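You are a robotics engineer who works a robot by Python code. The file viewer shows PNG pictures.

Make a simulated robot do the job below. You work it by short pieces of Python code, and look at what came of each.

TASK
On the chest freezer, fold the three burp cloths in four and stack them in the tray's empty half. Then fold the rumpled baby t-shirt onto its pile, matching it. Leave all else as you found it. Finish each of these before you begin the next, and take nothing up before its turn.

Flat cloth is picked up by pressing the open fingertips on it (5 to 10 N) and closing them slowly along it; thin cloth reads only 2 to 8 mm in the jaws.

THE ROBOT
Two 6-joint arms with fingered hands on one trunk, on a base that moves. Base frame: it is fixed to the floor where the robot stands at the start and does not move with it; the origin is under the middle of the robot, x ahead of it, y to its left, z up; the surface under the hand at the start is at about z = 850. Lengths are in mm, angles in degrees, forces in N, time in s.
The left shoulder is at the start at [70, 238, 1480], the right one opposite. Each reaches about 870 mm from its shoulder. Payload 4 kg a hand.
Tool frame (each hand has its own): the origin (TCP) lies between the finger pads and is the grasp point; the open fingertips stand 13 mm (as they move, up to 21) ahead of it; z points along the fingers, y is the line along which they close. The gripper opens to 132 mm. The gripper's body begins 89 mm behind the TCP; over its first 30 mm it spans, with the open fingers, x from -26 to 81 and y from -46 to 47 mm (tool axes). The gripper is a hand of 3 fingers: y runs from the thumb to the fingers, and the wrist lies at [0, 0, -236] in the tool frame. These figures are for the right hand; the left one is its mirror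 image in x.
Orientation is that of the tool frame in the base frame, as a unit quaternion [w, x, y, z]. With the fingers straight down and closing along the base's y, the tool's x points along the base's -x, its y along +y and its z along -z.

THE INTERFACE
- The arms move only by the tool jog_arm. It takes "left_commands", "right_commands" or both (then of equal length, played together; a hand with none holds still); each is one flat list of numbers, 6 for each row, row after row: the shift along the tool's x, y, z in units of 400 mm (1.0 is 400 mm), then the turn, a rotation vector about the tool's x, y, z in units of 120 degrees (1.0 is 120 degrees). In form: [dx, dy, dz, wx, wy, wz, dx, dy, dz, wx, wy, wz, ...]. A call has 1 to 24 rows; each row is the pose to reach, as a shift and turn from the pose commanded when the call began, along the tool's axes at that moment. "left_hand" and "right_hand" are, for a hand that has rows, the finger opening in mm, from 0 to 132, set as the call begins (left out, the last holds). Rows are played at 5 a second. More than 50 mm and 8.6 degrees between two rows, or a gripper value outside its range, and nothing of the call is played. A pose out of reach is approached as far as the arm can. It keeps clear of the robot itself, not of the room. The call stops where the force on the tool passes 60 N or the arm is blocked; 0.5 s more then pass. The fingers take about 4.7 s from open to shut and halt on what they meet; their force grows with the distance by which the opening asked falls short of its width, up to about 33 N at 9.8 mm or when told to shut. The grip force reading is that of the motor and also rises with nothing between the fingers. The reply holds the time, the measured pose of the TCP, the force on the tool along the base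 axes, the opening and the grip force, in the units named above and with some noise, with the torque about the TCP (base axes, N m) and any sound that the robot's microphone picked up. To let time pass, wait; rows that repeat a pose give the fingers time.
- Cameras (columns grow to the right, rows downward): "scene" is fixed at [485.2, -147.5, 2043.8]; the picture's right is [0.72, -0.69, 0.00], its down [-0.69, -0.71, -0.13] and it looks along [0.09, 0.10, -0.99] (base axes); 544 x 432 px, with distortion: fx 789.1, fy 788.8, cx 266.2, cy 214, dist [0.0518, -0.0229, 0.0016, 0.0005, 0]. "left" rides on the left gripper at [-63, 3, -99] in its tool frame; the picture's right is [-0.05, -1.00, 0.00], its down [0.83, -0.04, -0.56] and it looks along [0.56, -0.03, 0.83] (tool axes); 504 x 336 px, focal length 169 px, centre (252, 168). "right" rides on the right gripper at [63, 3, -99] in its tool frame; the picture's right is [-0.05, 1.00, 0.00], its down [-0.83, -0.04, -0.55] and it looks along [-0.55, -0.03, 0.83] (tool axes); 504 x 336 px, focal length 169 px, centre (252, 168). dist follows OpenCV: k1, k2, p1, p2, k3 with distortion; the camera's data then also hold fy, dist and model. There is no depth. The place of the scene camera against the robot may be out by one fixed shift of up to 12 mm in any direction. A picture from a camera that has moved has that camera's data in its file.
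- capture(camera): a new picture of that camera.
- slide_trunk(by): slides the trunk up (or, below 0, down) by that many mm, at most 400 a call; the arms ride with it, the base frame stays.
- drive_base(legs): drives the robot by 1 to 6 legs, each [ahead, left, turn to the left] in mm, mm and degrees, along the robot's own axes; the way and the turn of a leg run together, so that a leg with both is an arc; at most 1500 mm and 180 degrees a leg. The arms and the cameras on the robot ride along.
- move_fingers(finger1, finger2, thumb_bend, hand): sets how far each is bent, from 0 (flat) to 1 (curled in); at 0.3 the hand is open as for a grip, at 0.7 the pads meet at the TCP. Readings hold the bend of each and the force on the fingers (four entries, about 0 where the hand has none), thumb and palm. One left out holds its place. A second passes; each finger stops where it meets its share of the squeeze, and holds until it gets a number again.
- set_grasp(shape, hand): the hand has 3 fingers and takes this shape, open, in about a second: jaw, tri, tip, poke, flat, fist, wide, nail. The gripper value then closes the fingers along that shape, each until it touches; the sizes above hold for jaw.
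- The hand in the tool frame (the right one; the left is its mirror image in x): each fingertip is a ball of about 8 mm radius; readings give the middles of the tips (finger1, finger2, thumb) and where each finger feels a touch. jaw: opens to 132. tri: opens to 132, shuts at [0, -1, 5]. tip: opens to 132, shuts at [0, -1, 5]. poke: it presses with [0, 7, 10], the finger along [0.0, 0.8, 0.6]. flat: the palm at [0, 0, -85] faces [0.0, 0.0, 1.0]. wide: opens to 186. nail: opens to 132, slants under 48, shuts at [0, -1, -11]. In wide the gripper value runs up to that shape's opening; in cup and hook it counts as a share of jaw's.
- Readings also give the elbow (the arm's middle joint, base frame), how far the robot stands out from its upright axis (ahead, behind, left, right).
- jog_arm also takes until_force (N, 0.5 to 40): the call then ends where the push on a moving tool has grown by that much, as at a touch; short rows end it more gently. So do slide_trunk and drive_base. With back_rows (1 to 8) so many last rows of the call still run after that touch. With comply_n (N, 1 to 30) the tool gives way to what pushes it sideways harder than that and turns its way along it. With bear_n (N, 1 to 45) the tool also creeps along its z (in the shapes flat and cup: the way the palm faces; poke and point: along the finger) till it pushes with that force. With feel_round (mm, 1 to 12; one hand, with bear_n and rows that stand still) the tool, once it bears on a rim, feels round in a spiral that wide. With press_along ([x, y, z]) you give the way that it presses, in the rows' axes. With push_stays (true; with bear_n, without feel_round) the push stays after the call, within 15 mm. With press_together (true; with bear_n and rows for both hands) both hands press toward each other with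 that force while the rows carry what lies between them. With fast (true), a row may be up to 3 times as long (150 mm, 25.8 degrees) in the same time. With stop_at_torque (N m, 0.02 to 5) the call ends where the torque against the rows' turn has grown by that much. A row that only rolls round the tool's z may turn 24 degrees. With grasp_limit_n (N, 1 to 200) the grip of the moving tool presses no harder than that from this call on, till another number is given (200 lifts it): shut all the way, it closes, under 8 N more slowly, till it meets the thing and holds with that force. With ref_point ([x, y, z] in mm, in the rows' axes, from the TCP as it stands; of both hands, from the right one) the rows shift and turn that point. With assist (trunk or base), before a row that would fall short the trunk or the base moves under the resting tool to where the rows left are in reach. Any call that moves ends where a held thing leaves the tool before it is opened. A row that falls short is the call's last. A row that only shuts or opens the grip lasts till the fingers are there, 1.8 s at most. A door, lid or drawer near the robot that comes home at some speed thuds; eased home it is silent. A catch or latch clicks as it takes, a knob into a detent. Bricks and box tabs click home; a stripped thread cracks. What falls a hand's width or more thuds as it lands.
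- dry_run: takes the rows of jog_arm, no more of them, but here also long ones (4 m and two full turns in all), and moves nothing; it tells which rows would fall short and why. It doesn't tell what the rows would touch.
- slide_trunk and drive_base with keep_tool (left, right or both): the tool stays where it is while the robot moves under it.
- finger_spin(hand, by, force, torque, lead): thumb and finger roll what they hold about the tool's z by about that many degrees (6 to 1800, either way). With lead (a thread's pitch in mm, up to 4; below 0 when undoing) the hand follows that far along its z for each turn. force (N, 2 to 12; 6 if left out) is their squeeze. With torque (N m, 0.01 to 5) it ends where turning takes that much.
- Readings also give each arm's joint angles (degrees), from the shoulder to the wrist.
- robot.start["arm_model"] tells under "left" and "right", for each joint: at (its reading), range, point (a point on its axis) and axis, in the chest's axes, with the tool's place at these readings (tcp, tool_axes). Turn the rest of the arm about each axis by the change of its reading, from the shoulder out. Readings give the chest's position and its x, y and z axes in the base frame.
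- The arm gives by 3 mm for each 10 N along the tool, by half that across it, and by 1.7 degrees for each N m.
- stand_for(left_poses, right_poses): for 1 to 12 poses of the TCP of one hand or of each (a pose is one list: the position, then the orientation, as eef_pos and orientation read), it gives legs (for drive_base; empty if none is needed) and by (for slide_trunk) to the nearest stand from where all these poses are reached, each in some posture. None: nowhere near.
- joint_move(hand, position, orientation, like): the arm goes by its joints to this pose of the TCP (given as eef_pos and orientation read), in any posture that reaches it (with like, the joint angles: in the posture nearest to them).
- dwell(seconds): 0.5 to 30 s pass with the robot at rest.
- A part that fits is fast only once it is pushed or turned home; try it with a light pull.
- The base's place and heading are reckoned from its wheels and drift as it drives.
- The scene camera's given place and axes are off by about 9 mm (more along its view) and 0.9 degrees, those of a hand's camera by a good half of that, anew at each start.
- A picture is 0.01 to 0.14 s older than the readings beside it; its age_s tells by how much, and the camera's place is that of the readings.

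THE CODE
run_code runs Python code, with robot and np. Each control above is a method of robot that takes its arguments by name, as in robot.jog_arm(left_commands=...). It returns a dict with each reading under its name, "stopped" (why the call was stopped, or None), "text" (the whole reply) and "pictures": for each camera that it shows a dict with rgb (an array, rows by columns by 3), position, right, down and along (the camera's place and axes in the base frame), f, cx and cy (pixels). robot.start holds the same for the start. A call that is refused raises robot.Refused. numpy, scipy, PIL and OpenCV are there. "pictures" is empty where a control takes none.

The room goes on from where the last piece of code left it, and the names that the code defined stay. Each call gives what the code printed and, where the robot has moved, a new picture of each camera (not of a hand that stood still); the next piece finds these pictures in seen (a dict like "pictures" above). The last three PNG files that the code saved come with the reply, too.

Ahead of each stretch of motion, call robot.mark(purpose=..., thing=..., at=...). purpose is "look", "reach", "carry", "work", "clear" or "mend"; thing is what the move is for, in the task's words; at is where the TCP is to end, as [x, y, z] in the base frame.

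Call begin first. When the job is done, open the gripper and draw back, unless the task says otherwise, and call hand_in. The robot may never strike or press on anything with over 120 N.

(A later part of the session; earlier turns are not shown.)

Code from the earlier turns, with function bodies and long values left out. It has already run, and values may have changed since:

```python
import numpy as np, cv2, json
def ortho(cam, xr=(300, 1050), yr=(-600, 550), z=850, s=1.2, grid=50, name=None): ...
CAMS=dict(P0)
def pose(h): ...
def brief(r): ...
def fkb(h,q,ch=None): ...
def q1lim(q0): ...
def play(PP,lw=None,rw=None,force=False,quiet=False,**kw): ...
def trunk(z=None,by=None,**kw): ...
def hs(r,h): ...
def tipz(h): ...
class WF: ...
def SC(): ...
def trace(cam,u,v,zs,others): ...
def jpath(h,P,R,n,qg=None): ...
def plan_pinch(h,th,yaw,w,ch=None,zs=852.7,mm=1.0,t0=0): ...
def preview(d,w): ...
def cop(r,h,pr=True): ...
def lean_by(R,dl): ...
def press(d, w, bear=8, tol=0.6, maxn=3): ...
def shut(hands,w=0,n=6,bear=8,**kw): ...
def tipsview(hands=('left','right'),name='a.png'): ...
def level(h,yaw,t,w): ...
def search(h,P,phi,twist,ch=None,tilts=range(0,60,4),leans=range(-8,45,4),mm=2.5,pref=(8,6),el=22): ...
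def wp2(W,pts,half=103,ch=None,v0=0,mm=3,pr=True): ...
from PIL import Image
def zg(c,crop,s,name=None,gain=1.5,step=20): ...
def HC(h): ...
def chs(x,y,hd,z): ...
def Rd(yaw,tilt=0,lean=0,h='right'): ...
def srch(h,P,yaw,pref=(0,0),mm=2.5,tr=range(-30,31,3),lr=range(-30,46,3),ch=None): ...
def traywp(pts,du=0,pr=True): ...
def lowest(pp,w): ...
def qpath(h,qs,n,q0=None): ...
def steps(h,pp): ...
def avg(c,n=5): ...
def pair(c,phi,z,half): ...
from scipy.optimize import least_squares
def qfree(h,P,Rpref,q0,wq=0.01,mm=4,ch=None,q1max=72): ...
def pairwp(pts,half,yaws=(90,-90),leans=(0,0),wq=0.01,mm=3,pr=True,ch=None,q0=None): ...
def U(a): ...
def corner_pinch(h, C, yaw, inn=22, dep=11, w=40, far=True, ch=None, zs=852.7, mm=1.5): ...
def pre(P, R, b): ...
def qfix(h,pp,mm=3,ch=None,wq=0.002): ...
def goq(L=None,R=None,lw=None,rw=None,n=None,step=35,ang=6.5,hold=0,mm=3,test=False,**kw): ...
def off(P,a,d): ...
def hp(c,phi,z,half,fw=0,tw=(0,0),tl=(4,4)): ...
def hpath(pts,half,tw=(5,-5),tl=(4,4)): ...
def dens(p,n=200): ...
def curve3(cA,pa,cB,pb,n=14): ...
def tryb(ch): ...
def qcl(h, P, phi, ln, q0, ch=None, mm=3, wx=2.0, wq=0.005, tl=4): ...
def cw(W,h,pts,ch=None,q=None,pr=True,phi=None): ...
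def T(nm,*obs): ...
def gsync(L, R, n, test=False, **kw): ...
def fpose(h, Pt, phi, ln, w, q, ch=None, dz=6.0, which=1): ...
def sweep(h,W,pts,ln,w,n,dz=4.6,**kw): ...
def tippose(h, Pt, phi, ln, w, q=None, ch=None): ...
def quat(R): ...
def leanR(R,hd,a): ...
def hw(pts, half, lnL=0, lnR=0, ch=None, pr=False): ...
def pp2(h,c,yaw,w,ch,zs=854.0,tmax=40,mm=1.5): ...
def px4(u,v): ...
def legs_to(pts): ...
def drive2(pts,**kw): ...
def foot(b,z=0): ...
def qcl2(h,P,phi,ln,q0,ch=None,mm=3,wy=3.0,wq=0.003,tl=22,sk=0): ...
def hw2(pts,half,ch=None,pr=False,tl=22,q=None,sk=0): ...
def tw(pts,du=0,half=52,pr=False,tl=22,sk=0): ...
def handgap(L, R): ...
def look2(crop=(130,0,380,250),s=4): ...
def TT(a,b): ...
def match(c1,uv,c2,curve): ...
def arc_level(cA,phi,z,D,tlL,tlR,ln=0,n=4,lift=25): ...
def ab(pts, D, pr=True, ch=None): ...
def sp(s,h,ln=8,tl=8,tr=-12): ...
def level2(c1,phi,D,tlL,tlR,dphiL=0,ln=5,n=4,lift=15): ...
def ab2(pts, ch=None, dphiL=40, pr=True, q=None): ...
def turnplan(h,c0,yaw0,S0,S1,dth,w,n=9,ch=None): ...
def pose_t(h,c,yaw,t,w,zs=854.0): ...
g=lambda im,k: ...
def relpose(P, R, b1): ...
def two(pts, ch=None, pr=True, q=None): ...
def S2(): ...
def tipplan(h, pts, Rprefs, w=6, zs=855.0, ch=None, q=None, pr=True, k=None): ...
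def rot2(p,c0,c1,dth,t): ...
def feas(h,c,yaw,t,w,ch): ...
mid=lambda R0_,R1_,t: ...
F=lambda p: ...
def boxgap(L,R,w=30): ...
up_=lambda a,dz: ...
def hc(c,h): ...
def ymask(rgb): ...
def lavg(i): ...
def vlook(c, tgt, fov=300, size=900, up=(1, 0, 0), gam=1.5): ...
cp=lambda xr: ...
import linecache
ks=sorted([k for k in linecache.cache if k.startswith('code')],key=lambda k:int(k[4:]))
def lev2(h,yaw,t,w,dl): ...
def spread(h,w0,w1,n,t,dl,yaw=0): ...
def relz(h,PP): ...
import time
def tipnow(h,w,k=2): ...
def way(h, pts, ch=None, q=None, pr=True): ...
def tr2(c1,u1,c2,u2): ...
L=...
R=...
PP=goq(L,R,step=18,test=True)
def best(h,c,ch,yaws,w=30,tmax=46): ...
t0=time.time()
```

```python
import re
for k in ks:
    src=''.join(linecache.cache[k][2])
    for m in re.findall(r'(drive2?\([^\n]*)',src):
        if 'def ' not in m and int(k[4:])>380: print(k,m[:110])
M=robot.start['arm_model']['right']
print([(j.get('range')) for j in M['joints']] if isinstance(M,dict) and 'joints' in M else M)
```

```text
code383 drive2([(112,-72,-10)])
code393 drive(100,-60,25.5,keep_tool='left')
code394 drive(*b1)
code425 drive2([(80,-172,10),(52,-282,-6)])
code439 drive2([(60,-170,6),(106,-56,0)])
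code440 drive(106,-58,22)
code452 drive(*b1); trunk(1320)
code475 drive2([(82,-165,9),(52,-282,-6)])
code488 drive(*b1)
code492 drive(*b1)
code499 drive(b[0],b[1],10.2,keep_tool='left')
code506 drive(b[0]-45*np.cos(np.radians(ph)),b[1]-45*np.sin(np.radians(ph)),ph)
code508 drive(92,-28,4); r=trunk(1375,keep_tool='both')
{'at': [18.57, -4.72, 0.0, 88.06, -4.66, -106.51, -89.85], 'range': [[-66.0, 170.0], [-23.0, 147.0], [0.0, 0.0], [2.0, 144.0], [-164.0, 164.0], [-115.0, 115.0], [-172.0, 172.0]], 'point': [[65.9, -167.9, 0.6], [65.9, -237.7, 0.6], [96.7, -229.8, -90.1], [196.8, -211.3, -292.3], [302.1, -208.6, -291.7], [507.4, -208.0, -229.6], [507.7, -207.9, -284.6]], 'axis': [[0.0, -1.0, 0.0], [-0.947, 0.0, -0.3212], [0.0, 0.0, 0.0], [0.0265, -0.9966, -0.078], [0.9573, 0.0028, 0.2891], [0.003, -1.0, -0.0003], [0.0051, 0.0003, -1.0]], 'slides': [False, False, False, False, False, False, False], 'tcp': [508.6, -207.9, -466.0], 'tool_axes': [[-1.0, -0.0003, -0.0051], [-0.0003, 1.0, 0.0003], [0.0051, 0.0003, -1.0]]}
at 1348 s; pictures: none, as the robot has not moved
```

```python
print(robot.start['arm_model']['left']['range'])
RG=np.array(M['range'])
def lvl(h,c,ch,w=30,yaw=None,wy=0.02,z=866,q0=None):
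    idx=[0,1,3,4,5,6]; lo=RG[idx,0]+3; hi=RG[idx,1]-3; lo[1]=LO2; lo[2]=27; hi[1]=70
    def full(x): q=np.zeros(7); q[idx]=x; return q
    def ang(r):
        t=np.degrees(np.arcsin(np.clip(abs(r[2,0]),0,1))); return t,np.degrees(np.arcsin(r[2,1])),np.degrees(np.arctan2(r[1,1],r[0,1]))
    def res(x):
        p,r=fkb(h,full(x),ch); t,l,yw=ang(r); ln=np.degrees(np.arcsin(11.8*np.sin(np.radians(t))/(w+17)))
        return np.r_[(p-[c[0],c[1],z])*3,(l-ln)*5,np.degrees(np.arccos(np.clip(-r[2,2],-1,1)))*0.1,0 if yaw is None else wy*((yw-yaw+180)%360-180)]
    o=least_squares(res,np.clip(np.array(q0 if q0 is not None else [25,0,0,75,10,-95,0],float)[idx],lo+.1,hi-.1),bounds=(lo,hi),max_nfev=60)
    q=full(o.x); p,r=fkb(h,q,ch); t,l,yw=ang(r)
    return (round(t),round(yw),q.round().astype(int).tolist()) if np.abs(o.fun[:4]).max()<3 else None
```

```text
[[-66.0, 170.0], [-23.0, 147.0], [0.0, 0.0], [2.0, 144.0], [-164.0, 164.0], [-115.0, 115.0], [-172.0, 172.0]]
at 1348 s; pictures: none, as the robot has not moved
```

```python
print([round(q1lim(a),1) for a in (-30,-10,0,10,20,30,40,50,60)])
def lvl(h,c,ch,w=30,yaw=None,wy=0.02,z=866,q0=None):
    idx=[0,1,3,4,5,6]; lo=RG[idx,0]+3; hi=RG[idx,1]-3; lo[2]=27; hi[1]=70
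    def full(x): q=np.zeros(7); q[idx]=x; return q
    def ang(r):
        t=np.degrees(np.arcsin(np.clip(abs(r[2,0]),0,1))); return t,np.degrees(np.arcsin(r[2,1])),np.degrees(np.arctan2(r[1,1],r[0,1]))
    def res(x):
        p,r=fkb(h,full(x),ch); t,l,yw=ang(r); ln=np.degrees(np.arcsin(11.8*np.sin(np.radians(t))/(w+17)))
        return np.r_[(p-[c[0],c[1],z])*3,(l-ln)*5,20*max(0,q1lim(x[0])+2.5-x[1]),np.degrees(np.arccos(np.clip(-r[2,2],-1,1)))*0.1,0 if yaw is None else wy*((yw-yaw+180)%360-180)]
    o=least_squares(res,np.clip(np.array(q0 if q0 is not None else [25,0,0,75,10,-95,0],float)[idx],lo+.1,hi-.1),bounds=(lo,hi),max_nfev=60)
    q=full(o.x); p,r=fkb(h,q,ch); t,l,yw=ang(r)
    return (round(t),round(yw)) if np.abs(o.fun[:5]).max()<3 else None
t0=time.time()
for xh,yc in ((480,-10),(520,-10)):
  print('xh',xh)
  for b in ((100,-25,8),(100,-25,13),(100,-25,18),(100,-60,16),(100,-60,22)):
    print(b,[(z,lvl('left',(xh+28,yc+118),chs(*b,z),yaw=10),lvl('right',(xh+228,yc+160),chs(*b,z),yaw=20)) for z in (1310,1360)])
print(time.time()-t0)
```

```text
[np.float64(-10.0), np.float64(-10.0), np.float64(-10.0), np.float64(-9.6), np.float64(-10.0), np.float64(-12.8), np.float64(-15.3), np.float64(-18.0), np.float64(-20.0)]
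xh 480
(100, -25, 8) [(1310, (32, -8), (42, 15)), (1360, (30, -8), (55, -1))]
(100, -25, 13) [(1310, (42, -3), (24, 28)), (1360, (40, -3), (28, 16))]
(100, -25, 18) [(1310, (53, 4), (14, 34)), (1360, (51, 4), (13, 21))]
(100, -60, 16) [(1310, (38, -1), (24, 25)), (1360, (37, -1), (29, 13))]
(100, -60, 22) [(1310, (52, 2), (7, 36)), (1360, (50, 1), (11, 10))]
xh 520
(100, -25, 8) [(1310, (32, -13), (43, 1)), (1360, (30, -13), None)]
(100, -25, 13) [(1310, (42, -9), (23, 5)), (1360, (41, -10), (30, -5))]
(100, -25, 18) [(1310, (55, -4), (10, -10)), (1360, (52, -5), (15, -20))]
(100, -60, 16) [(1310, (39, -7), (24, 2)), (1360, (38, -7), (31, -6))]
(100, -60, 22) [(1310, (46, -33), (11, -13)), (1360, (41, -34), (16, -22))]
1.8276991844177246
at 1348 s; pictures: none, as the robot has not moved
```

```python
L=way('left',[((585,158,1166),3,14,38),((540,148,1170),0,16,45),((515,144,1166),0,16,50),((535,143,1145),0,16,46),((572,143,1112),0,16,40),((640,143,1048),0,14,32)],pr=False)
R=way('right',[((583,-88,1180),-4,26,38),((535,-100,1182),-4,26,45),((510,-104,1178),-4,26,50),((530,-105,1157),-4,26,46),((567,-105,1124),-4,24,40),((638,-105,1060),-4,22,32)],pr=False)
robot.mark(purpose='carry',thing='baby t-shirt: lay it flat, hem first',at=[640.,143.,1048.])
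r=goq(L[:3],R[:3],step=14,hold=3,quiet=True)
avg('left',4);avg('right',4);avg('scene',4)
im1=np.hstack([zg(CAMS['left'],(200,0,400,200),4,None,1.5),zg(CAMS['right'],(120,40,320,240),4,None,1.8)])
r=goq(L[3:],R[3:],step=12,quiet=True)
Image.fromarray(im1).save('b.png')
avg('scene',6)
Image.fromarray(g(ortho(S2(),xr=(440,760),yr=(-200,270),z=855,s=3,grid=20),1.3)).save('a.png')
```

```text
at 1357 s; pictures: scene, right, left, b.png, a.png
```

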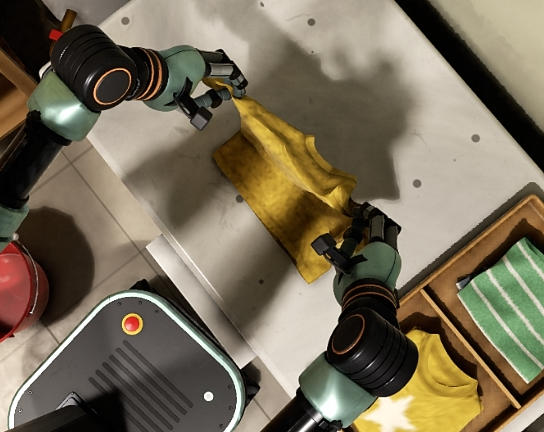

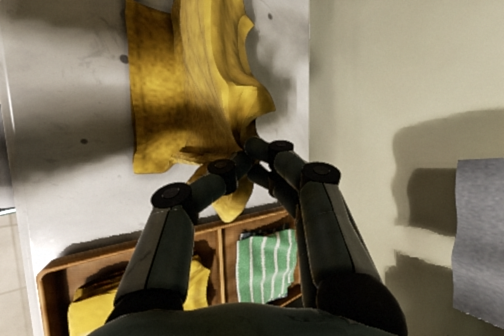

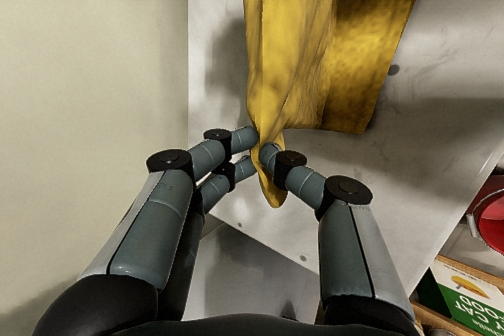

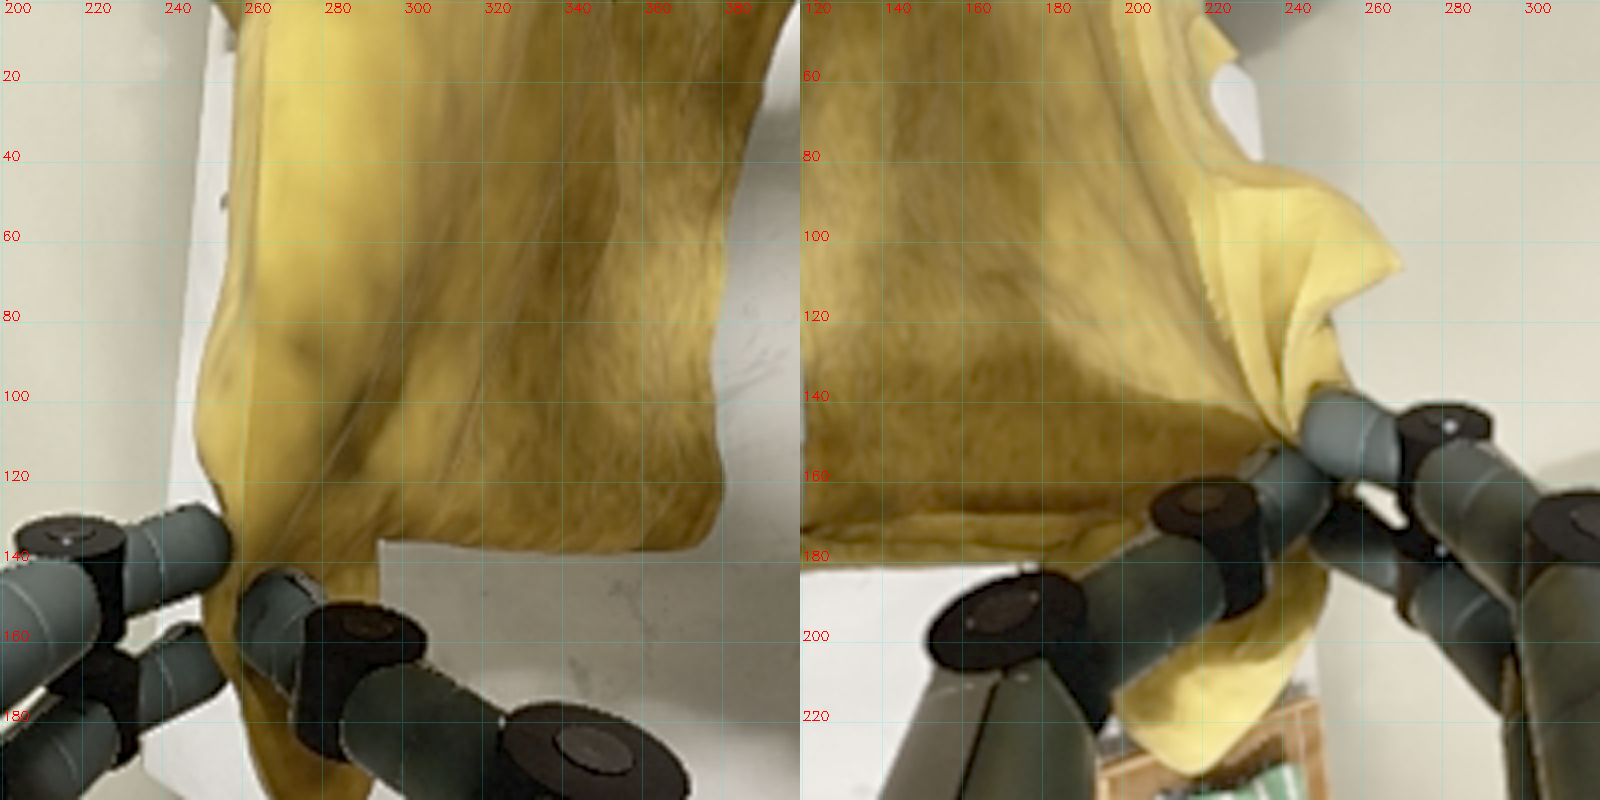

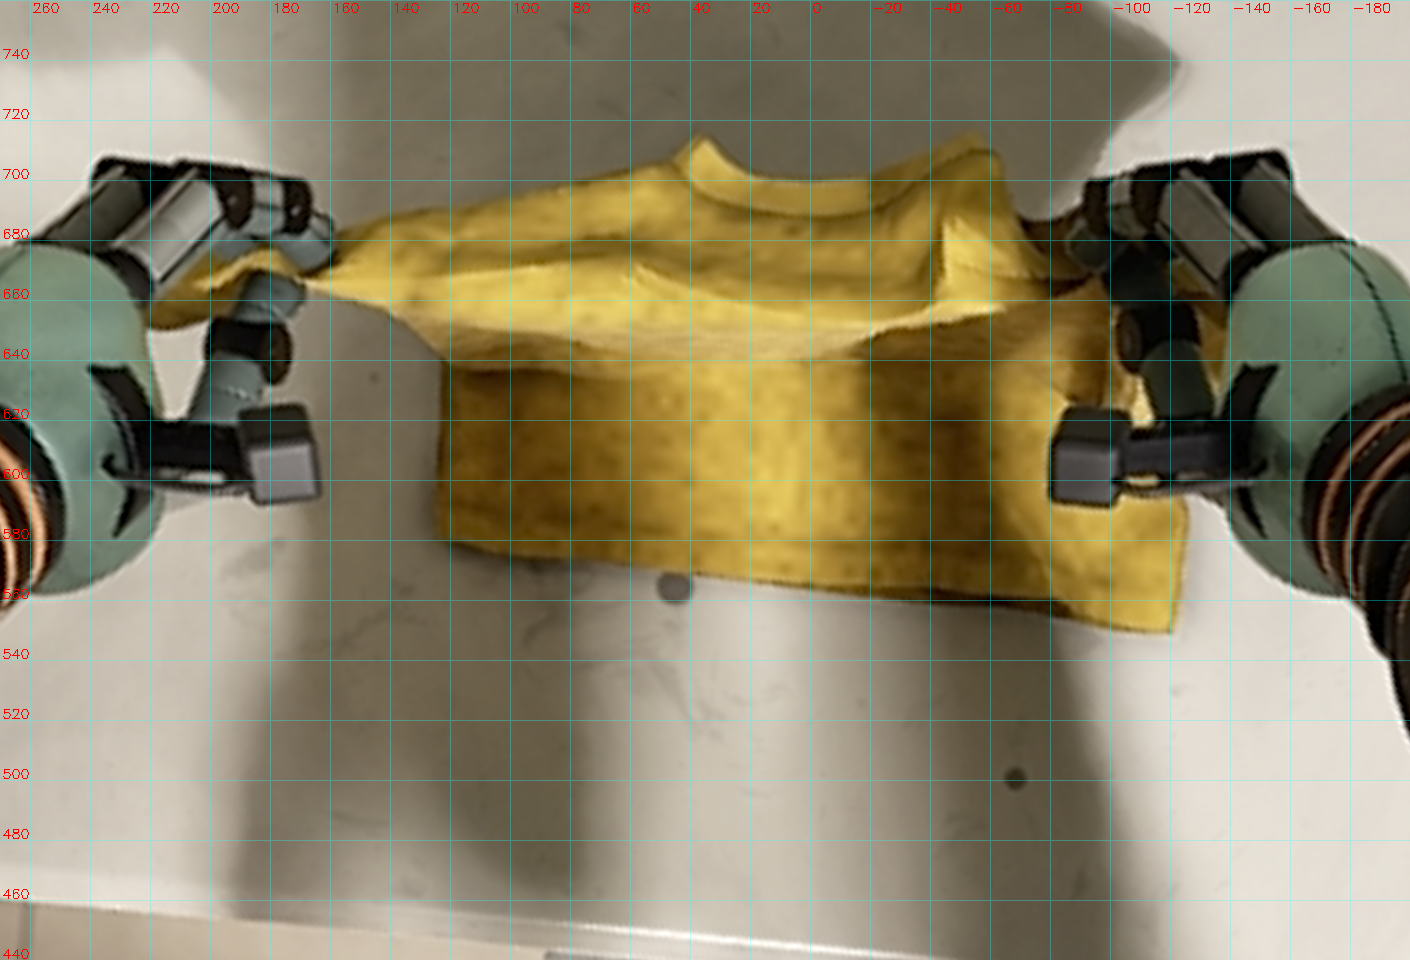

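```python
L=way('left',[((595,143,1105),0,14,36),((545,143,1134),0,16,44),((478,142,1132),0,16,52),((497,142,1111),0,16,48),((526,141,1085),0,16,42),((588,139,1024),0,14,34)],pr=True)
R=way('right',[((590,-105,1120),-4,24,36),((540,-105,1152),-4,26,44),((472,-106,1150),-4,26,52),((491,-106,1129),-4,26,48),((520,-107,1103),-4,24,42),((584,-109,1042),-4,22,34)],pr=True)
robot.mark(purpose='mend',thing='baby t-shirt: land its hem nearer',at=[588.,139.,1024.])
r=goq(L[:3],R[:3],step=15,hold=3,quiet=True)
r=goq(L[3:],R[3:],step=12,quiet=True)
avg('scene',6)
Image.fromarray(g(ortho(S2(),xr=(420,740),yr=(-200,270),z=855,s=3,grid=20),1.3)).save('a.png')
```

```text
l [ 595.  143. 1105.] [-1, -6, 0, 118, 15, -83, -9] 4 [ 0.56 -0.3  -0.77]
l [ 545.  143. 1134.] [-14, -6, 0, 132, 18, -78, -12] 2 [ 0.66 -0.31 -0.69]
l [ 478.  142. 1132.] [-36, -3, 0, 140, 27, -56, -21] 3 [ 0.77 -0.32 -0.55]
l [ 497.  142. 1111.] [-29, -6, 0, 136, 21, -64, -19] 2 [ 0.71 -0.3  -0.63]
l [ 526.  141. 1085.] [-20, -6, 0, 128, 19, -70, -15] 2 [ 0.64 -0.3  -0.7 ]
l [ 588.  139. 1024.] [-5, -6, 0, 108, 15, -71, -13] 3 [ 0.54 -0.29 -0.79]
r [ 590. -105. 1120.] [-6, -6, 0, 123, 23, -81, -1] 8 [ 0.51  0.5  -0.7 ]
r [ 540. -105. 1152.] [-18, -6, 0, 135, 28, -76, -8] 10 [ 0.59  0.54 -0.6 ]
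r [ 472. -106. 1150.] [-41, -6, 0, 140, 44, -52, -30] 14 [ 0.7   0.58 -0.42]
r [ 491. -106. 1129.] [-33, -6, 0, 137, 35, -62, -19] 11 [ 0.63  0.56 -0.54]
r [ 520. -107. 1103.] [-24, -6, 0, 131, 29, -68, -12] 11 [ 0.57  0.53 -0.62]
r [ 584. -109. 1042.] [-10, -6, 0, 113, 22, -70, -6] 8 [ 0.51  0.46 -0.73]
at 1365 s; pictures: scene, right, left, a.png
```

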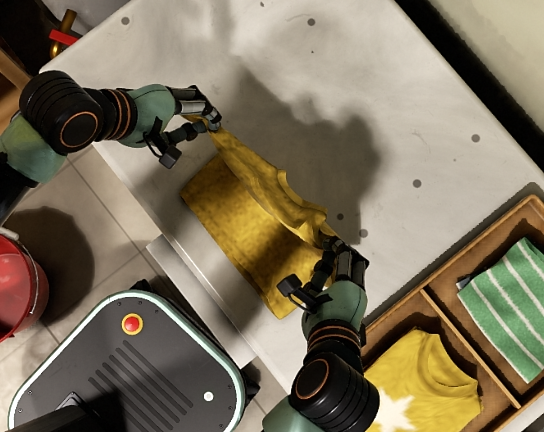

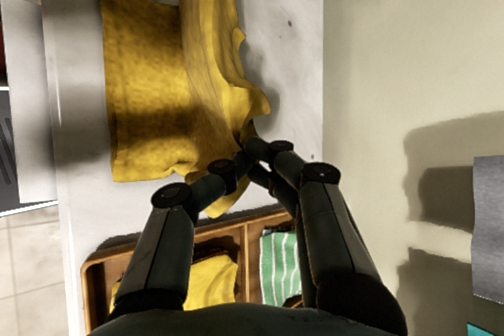

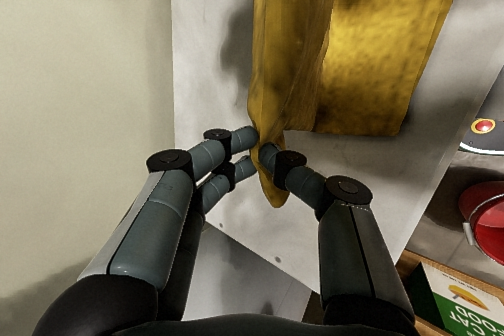

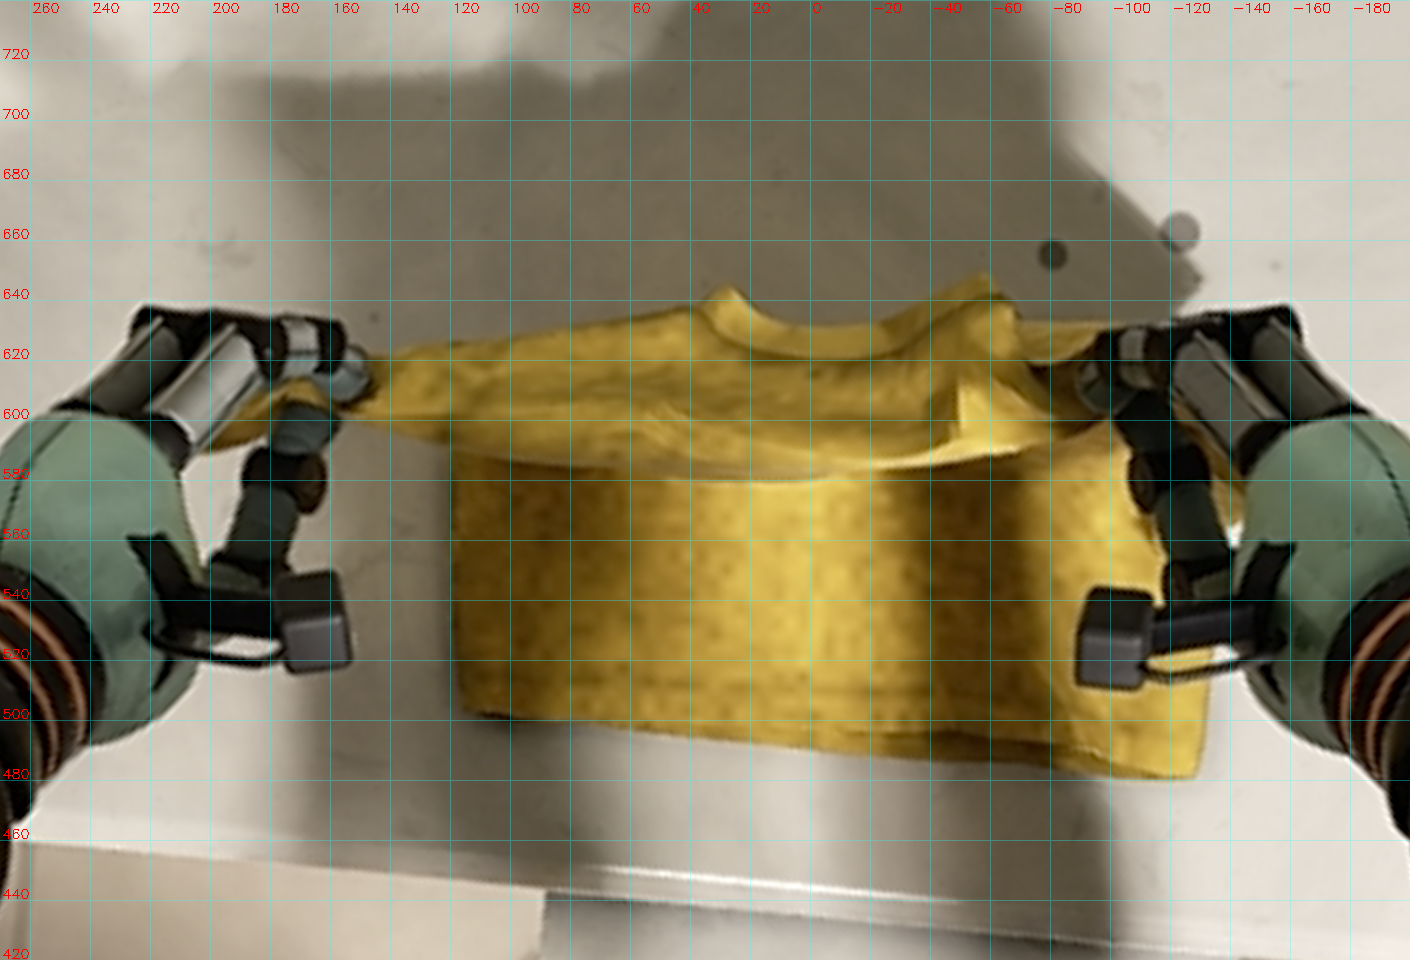

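```python
L=way('left',[((660,147,960),0,12,28)]); R=way('right',[((662,-101,975),-4,20,28)])
robot.mark(purpose='carry',thing='baby t-shirt: lay it flat',at=[765.,155.,872.])
r=goq(L,R,step=12,quiet=True)
r=trunk(1325,keep_tool='both'); brief(r)
L=way('left',[((705,151,925),2,10,24)]); R=way('right',[((712,-99,937),-6,16,24)])
r=goq(L,R,step=12,quiet=True)
avg('scene',6); look2((60,0,440,280),2.6)
Image.fromarray(g(ortho(S2(),xr=(460,860),yr=(-240,240),z=855,s=3,grid=20),1.3)).save('b.png')
```

```text
l [660. 147. 960.] [11, -6, 0, 81, 11, -65, -10] 1 [ 0.46 -0.23 -0.86]
r [ 662. -101.  975.] [6, -6, 0, 86, 19, -65, -3] 6 [ 0.44  0.41 -0.8 ]
chest [96.7, -30.3, 1324.9] None
t 1370.9 stopped None
  left [659.9, 147.1, 961.2] F [0.4, -0.2, 0.5] w 0.0 gf 19.9 q [15.8, -8.4, 0.0, 105.4, 7.0, -94.1, -5.1]
  right [662.6, -100.7, 976.1] F [0.3, 0.6, -1.1] w 0.0 gf 19.9 q [12.1, -9.2, 0.0, 110.5, 13.3, -92.6, 5.1]
l [705. 151. 925.] [25, -7, 0, 86, 6, -89, -2] 3 [ 0.39 -0.2  -0.9 ]
r [712. -99. 937.] [24, -7, 0, 89, 13, -90, 9] 9 [ 0.34  0.37 -0.87]
left dev max 2 end 0 (np.float64(11.8), np.float64(1.6))
right dev max 2 end 0 (np.float64(12.8), np.float64(2.2))
at 1373 s; pictures: scene, right, left, a.png, b.png
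```

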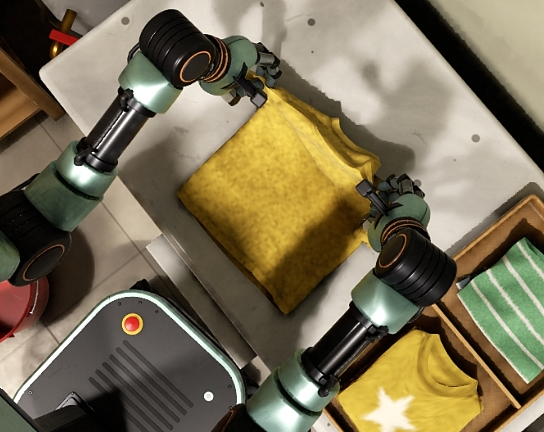

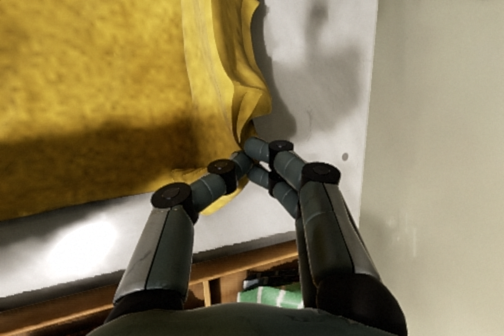

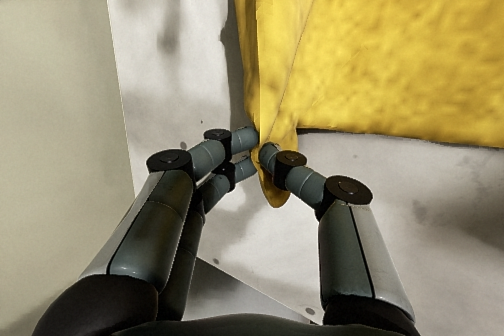

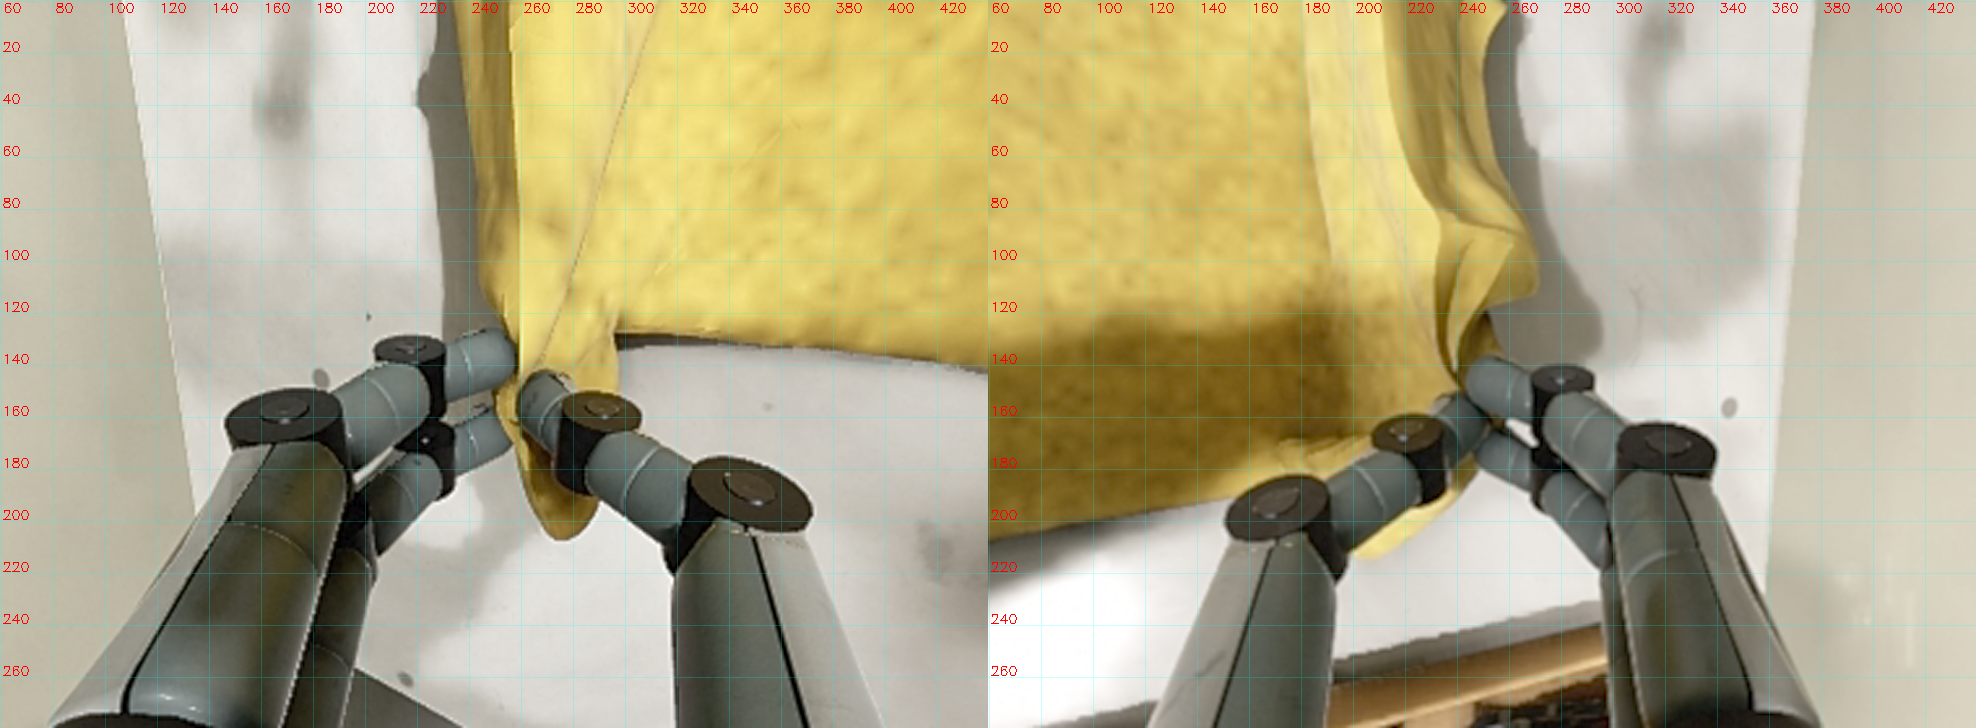

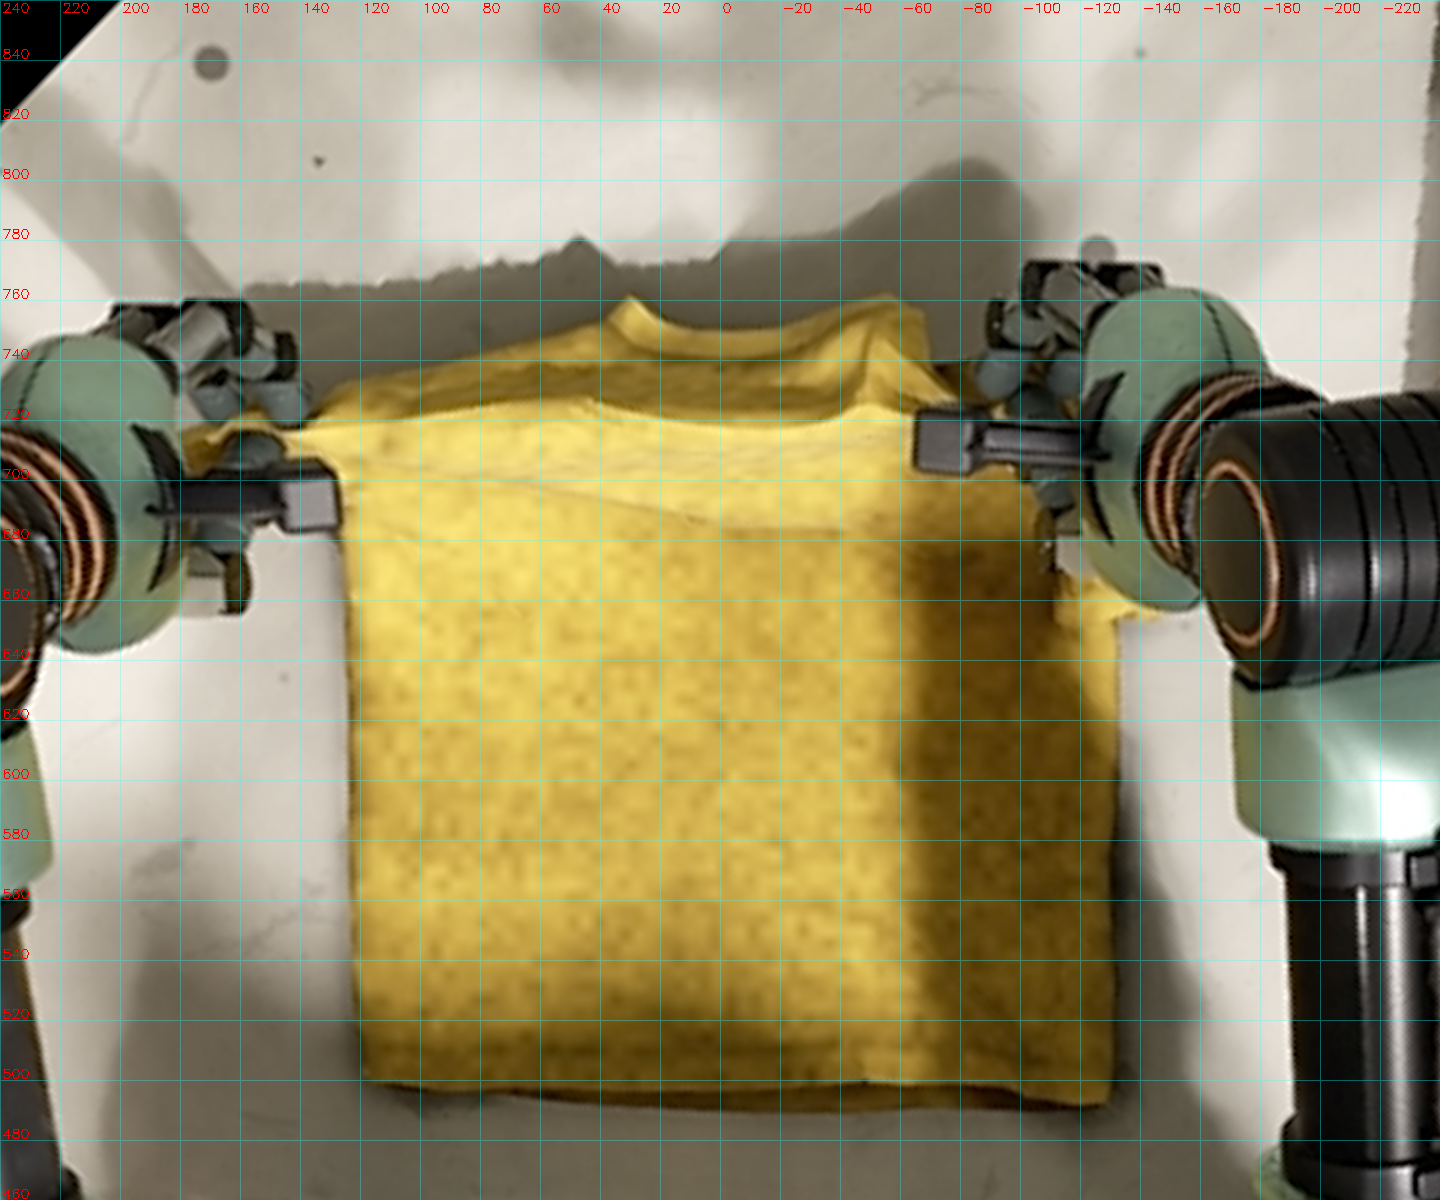

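```python
L=way('left',[((736,155,892),6,10,22),((752,158,872),10,8,20)]); R=way('right',[((750,-100,899),-10,14,22),((776,-103,872),-14,12,20)])
r=goq(L,R,step=10,quiet=True,hold=1)
for h in ('left','right'): hs(r,h)
avg('scene',6); look2((60,0,440,280),2.6)
Image.fromarray(g(ortho(S2(),xr=(460,860),yr=(-240,240),z=855,s=3,grid=20),1.3)).save('b.png')
```

```text
l [736. 155. 892.] [29, -8, 0, 74, 2, -81, 2] 0 [ 0.39 -0.14 -0.91]
l [752. 158. 872.] [34, -9, 0, 63, -2, -76, 8] 0 [ 0.36 -0.08 -0.93]
r [ 750. -100.  899.] [29, -9, 0, 74, 5, -82, 13] 6 [ 0.34  0.26 -0.9 ]
r [ 776. -103.  872.] [35, -10, 0, 62, -3, -75, 20] 2 [ 0.35  0.15 -0.92]
left [752.6, 158.6, 871.7] F [0.0, -0.9, 0.8] w 0.0 gf 19.9 ff [0.0, 0.1, 0.0, 0.1, 0.1, 0.0] tips [[-12.5, 4.1, 5.7], [12.1, 3.1, 5.9], [-0.3, -11.6, 4.2]] touch None
right [776.1, -101.8, 871.8] F [0.1, 0.6, -0.5] w 0.0 gf 19.4 ff [0.0, 0.0, 0.0, 0.0, 0.0, 0.1] tips [[12.1, 5.2, 6.0], [-12.2, 4.5, 5.4], [-0.2, -5.7, 4.0]] touch None
at 1376 s; pictures: scene, right, left, a.png, b.png
```

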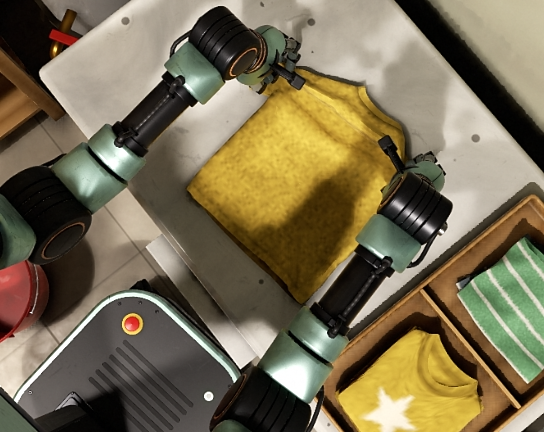

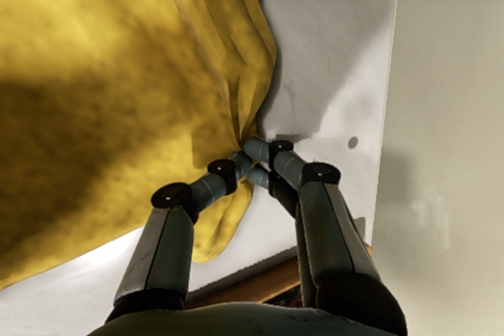

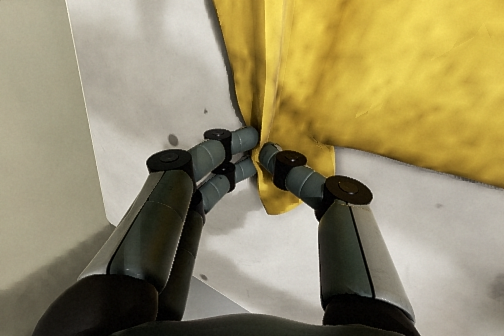

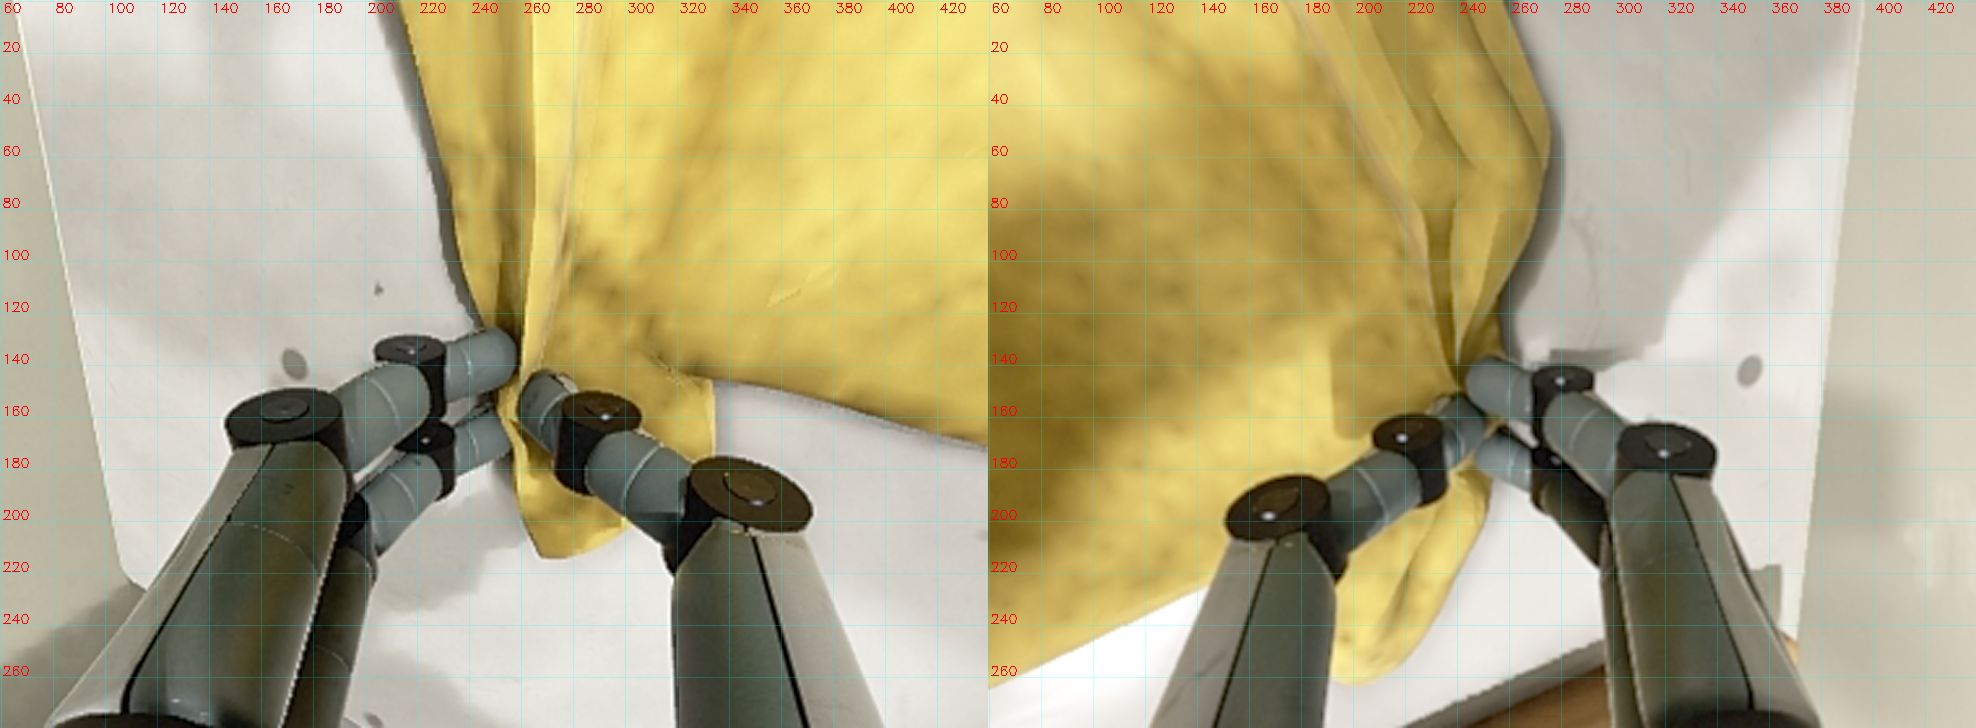

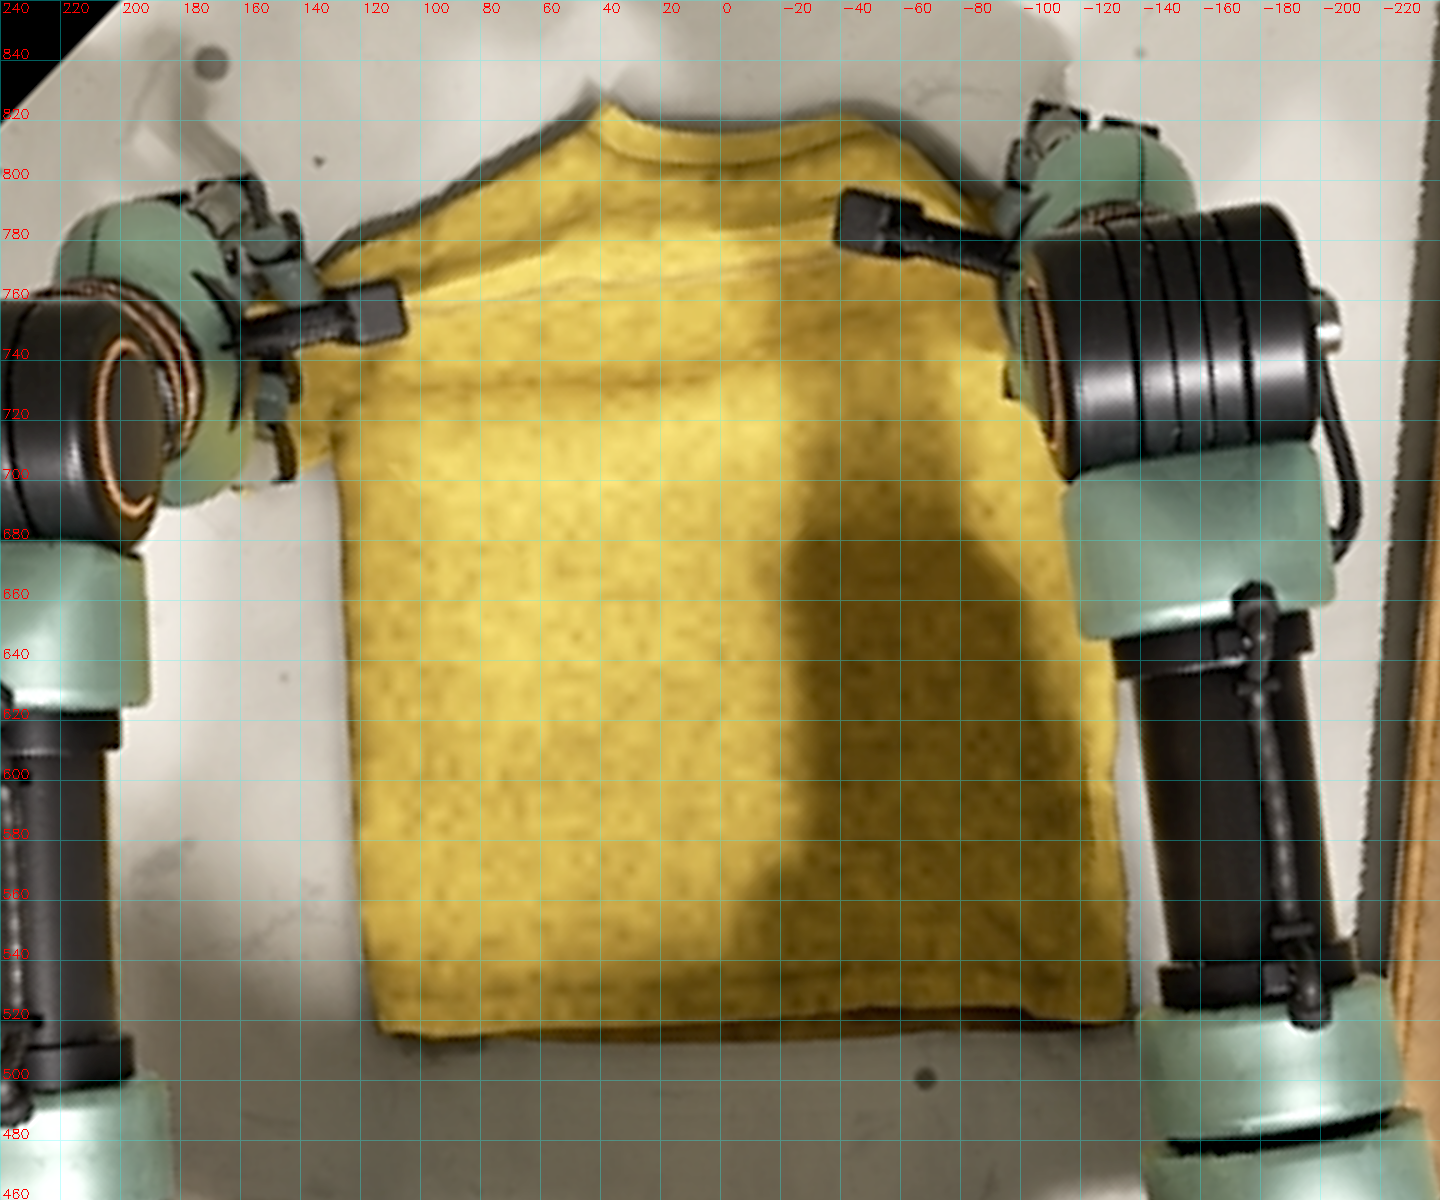

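```python
pl,pr_=pose('left'),pose('right')
robot.mark(purpose='clear',thing='baby t-shirt',at=[735.,165.,930.])
r=play({'left':[pl]*4+[up_(pl,4),up_(pl,10)],'right':[pr_]*4+[up_(pr_,4),up_(pr_,10)]},lw=32,rw=32,quiet=True)
robot.mark(purpose='reach',thing='baby t-shirt: left sleeve and left hem corner',at=[560.,150.,940.])
L=[up_(pose('left'),30)]+way('left',[((680,170,945),5,14,14),((570,170,950),0,22,8)])
R=[up_(pose('right'),30)]+way('right',[((735,-80,950),-5,20,20),((700,-40,965),0,28,20)])
r=goq(L,R,step=30,quiet=True)
avg('scene',6); avg('left',6); avg('right',6)
Image.fromarray(g(ortho(S2(),xr=(460,860),yr=(-240,240),z=855,s=3,grid=20),1.3)).save('b.png')
Image.fromarray(g(ortho(HC('right'),xr=(560,860),yr=(-240,160),z=855,s=3.6,grid=20),1.6)).save('a.png')
```

```text
l [680. 170. 945.] [28, -4, 0, 88, 10, -101, 4] 0 [ 0.25 -0.22 -0.94]
l [570. 170. 950.] [14, 5, 0, 108, 31, -111, 8] 2 [ 0.16 -0.39 -0.91]
r [735. -80. 950.] [30, -9, 0, 82, 11, -91, 10] 4 [ 0.3   0.37 -0.88]
r [700. -40. 965.] [27, -8, 0, 85, 26, -94, 6] 8 [ 0.21  0.57 -0.8 ]
at 1381 s; pictures: scene, right, left, b.png, a.png
```

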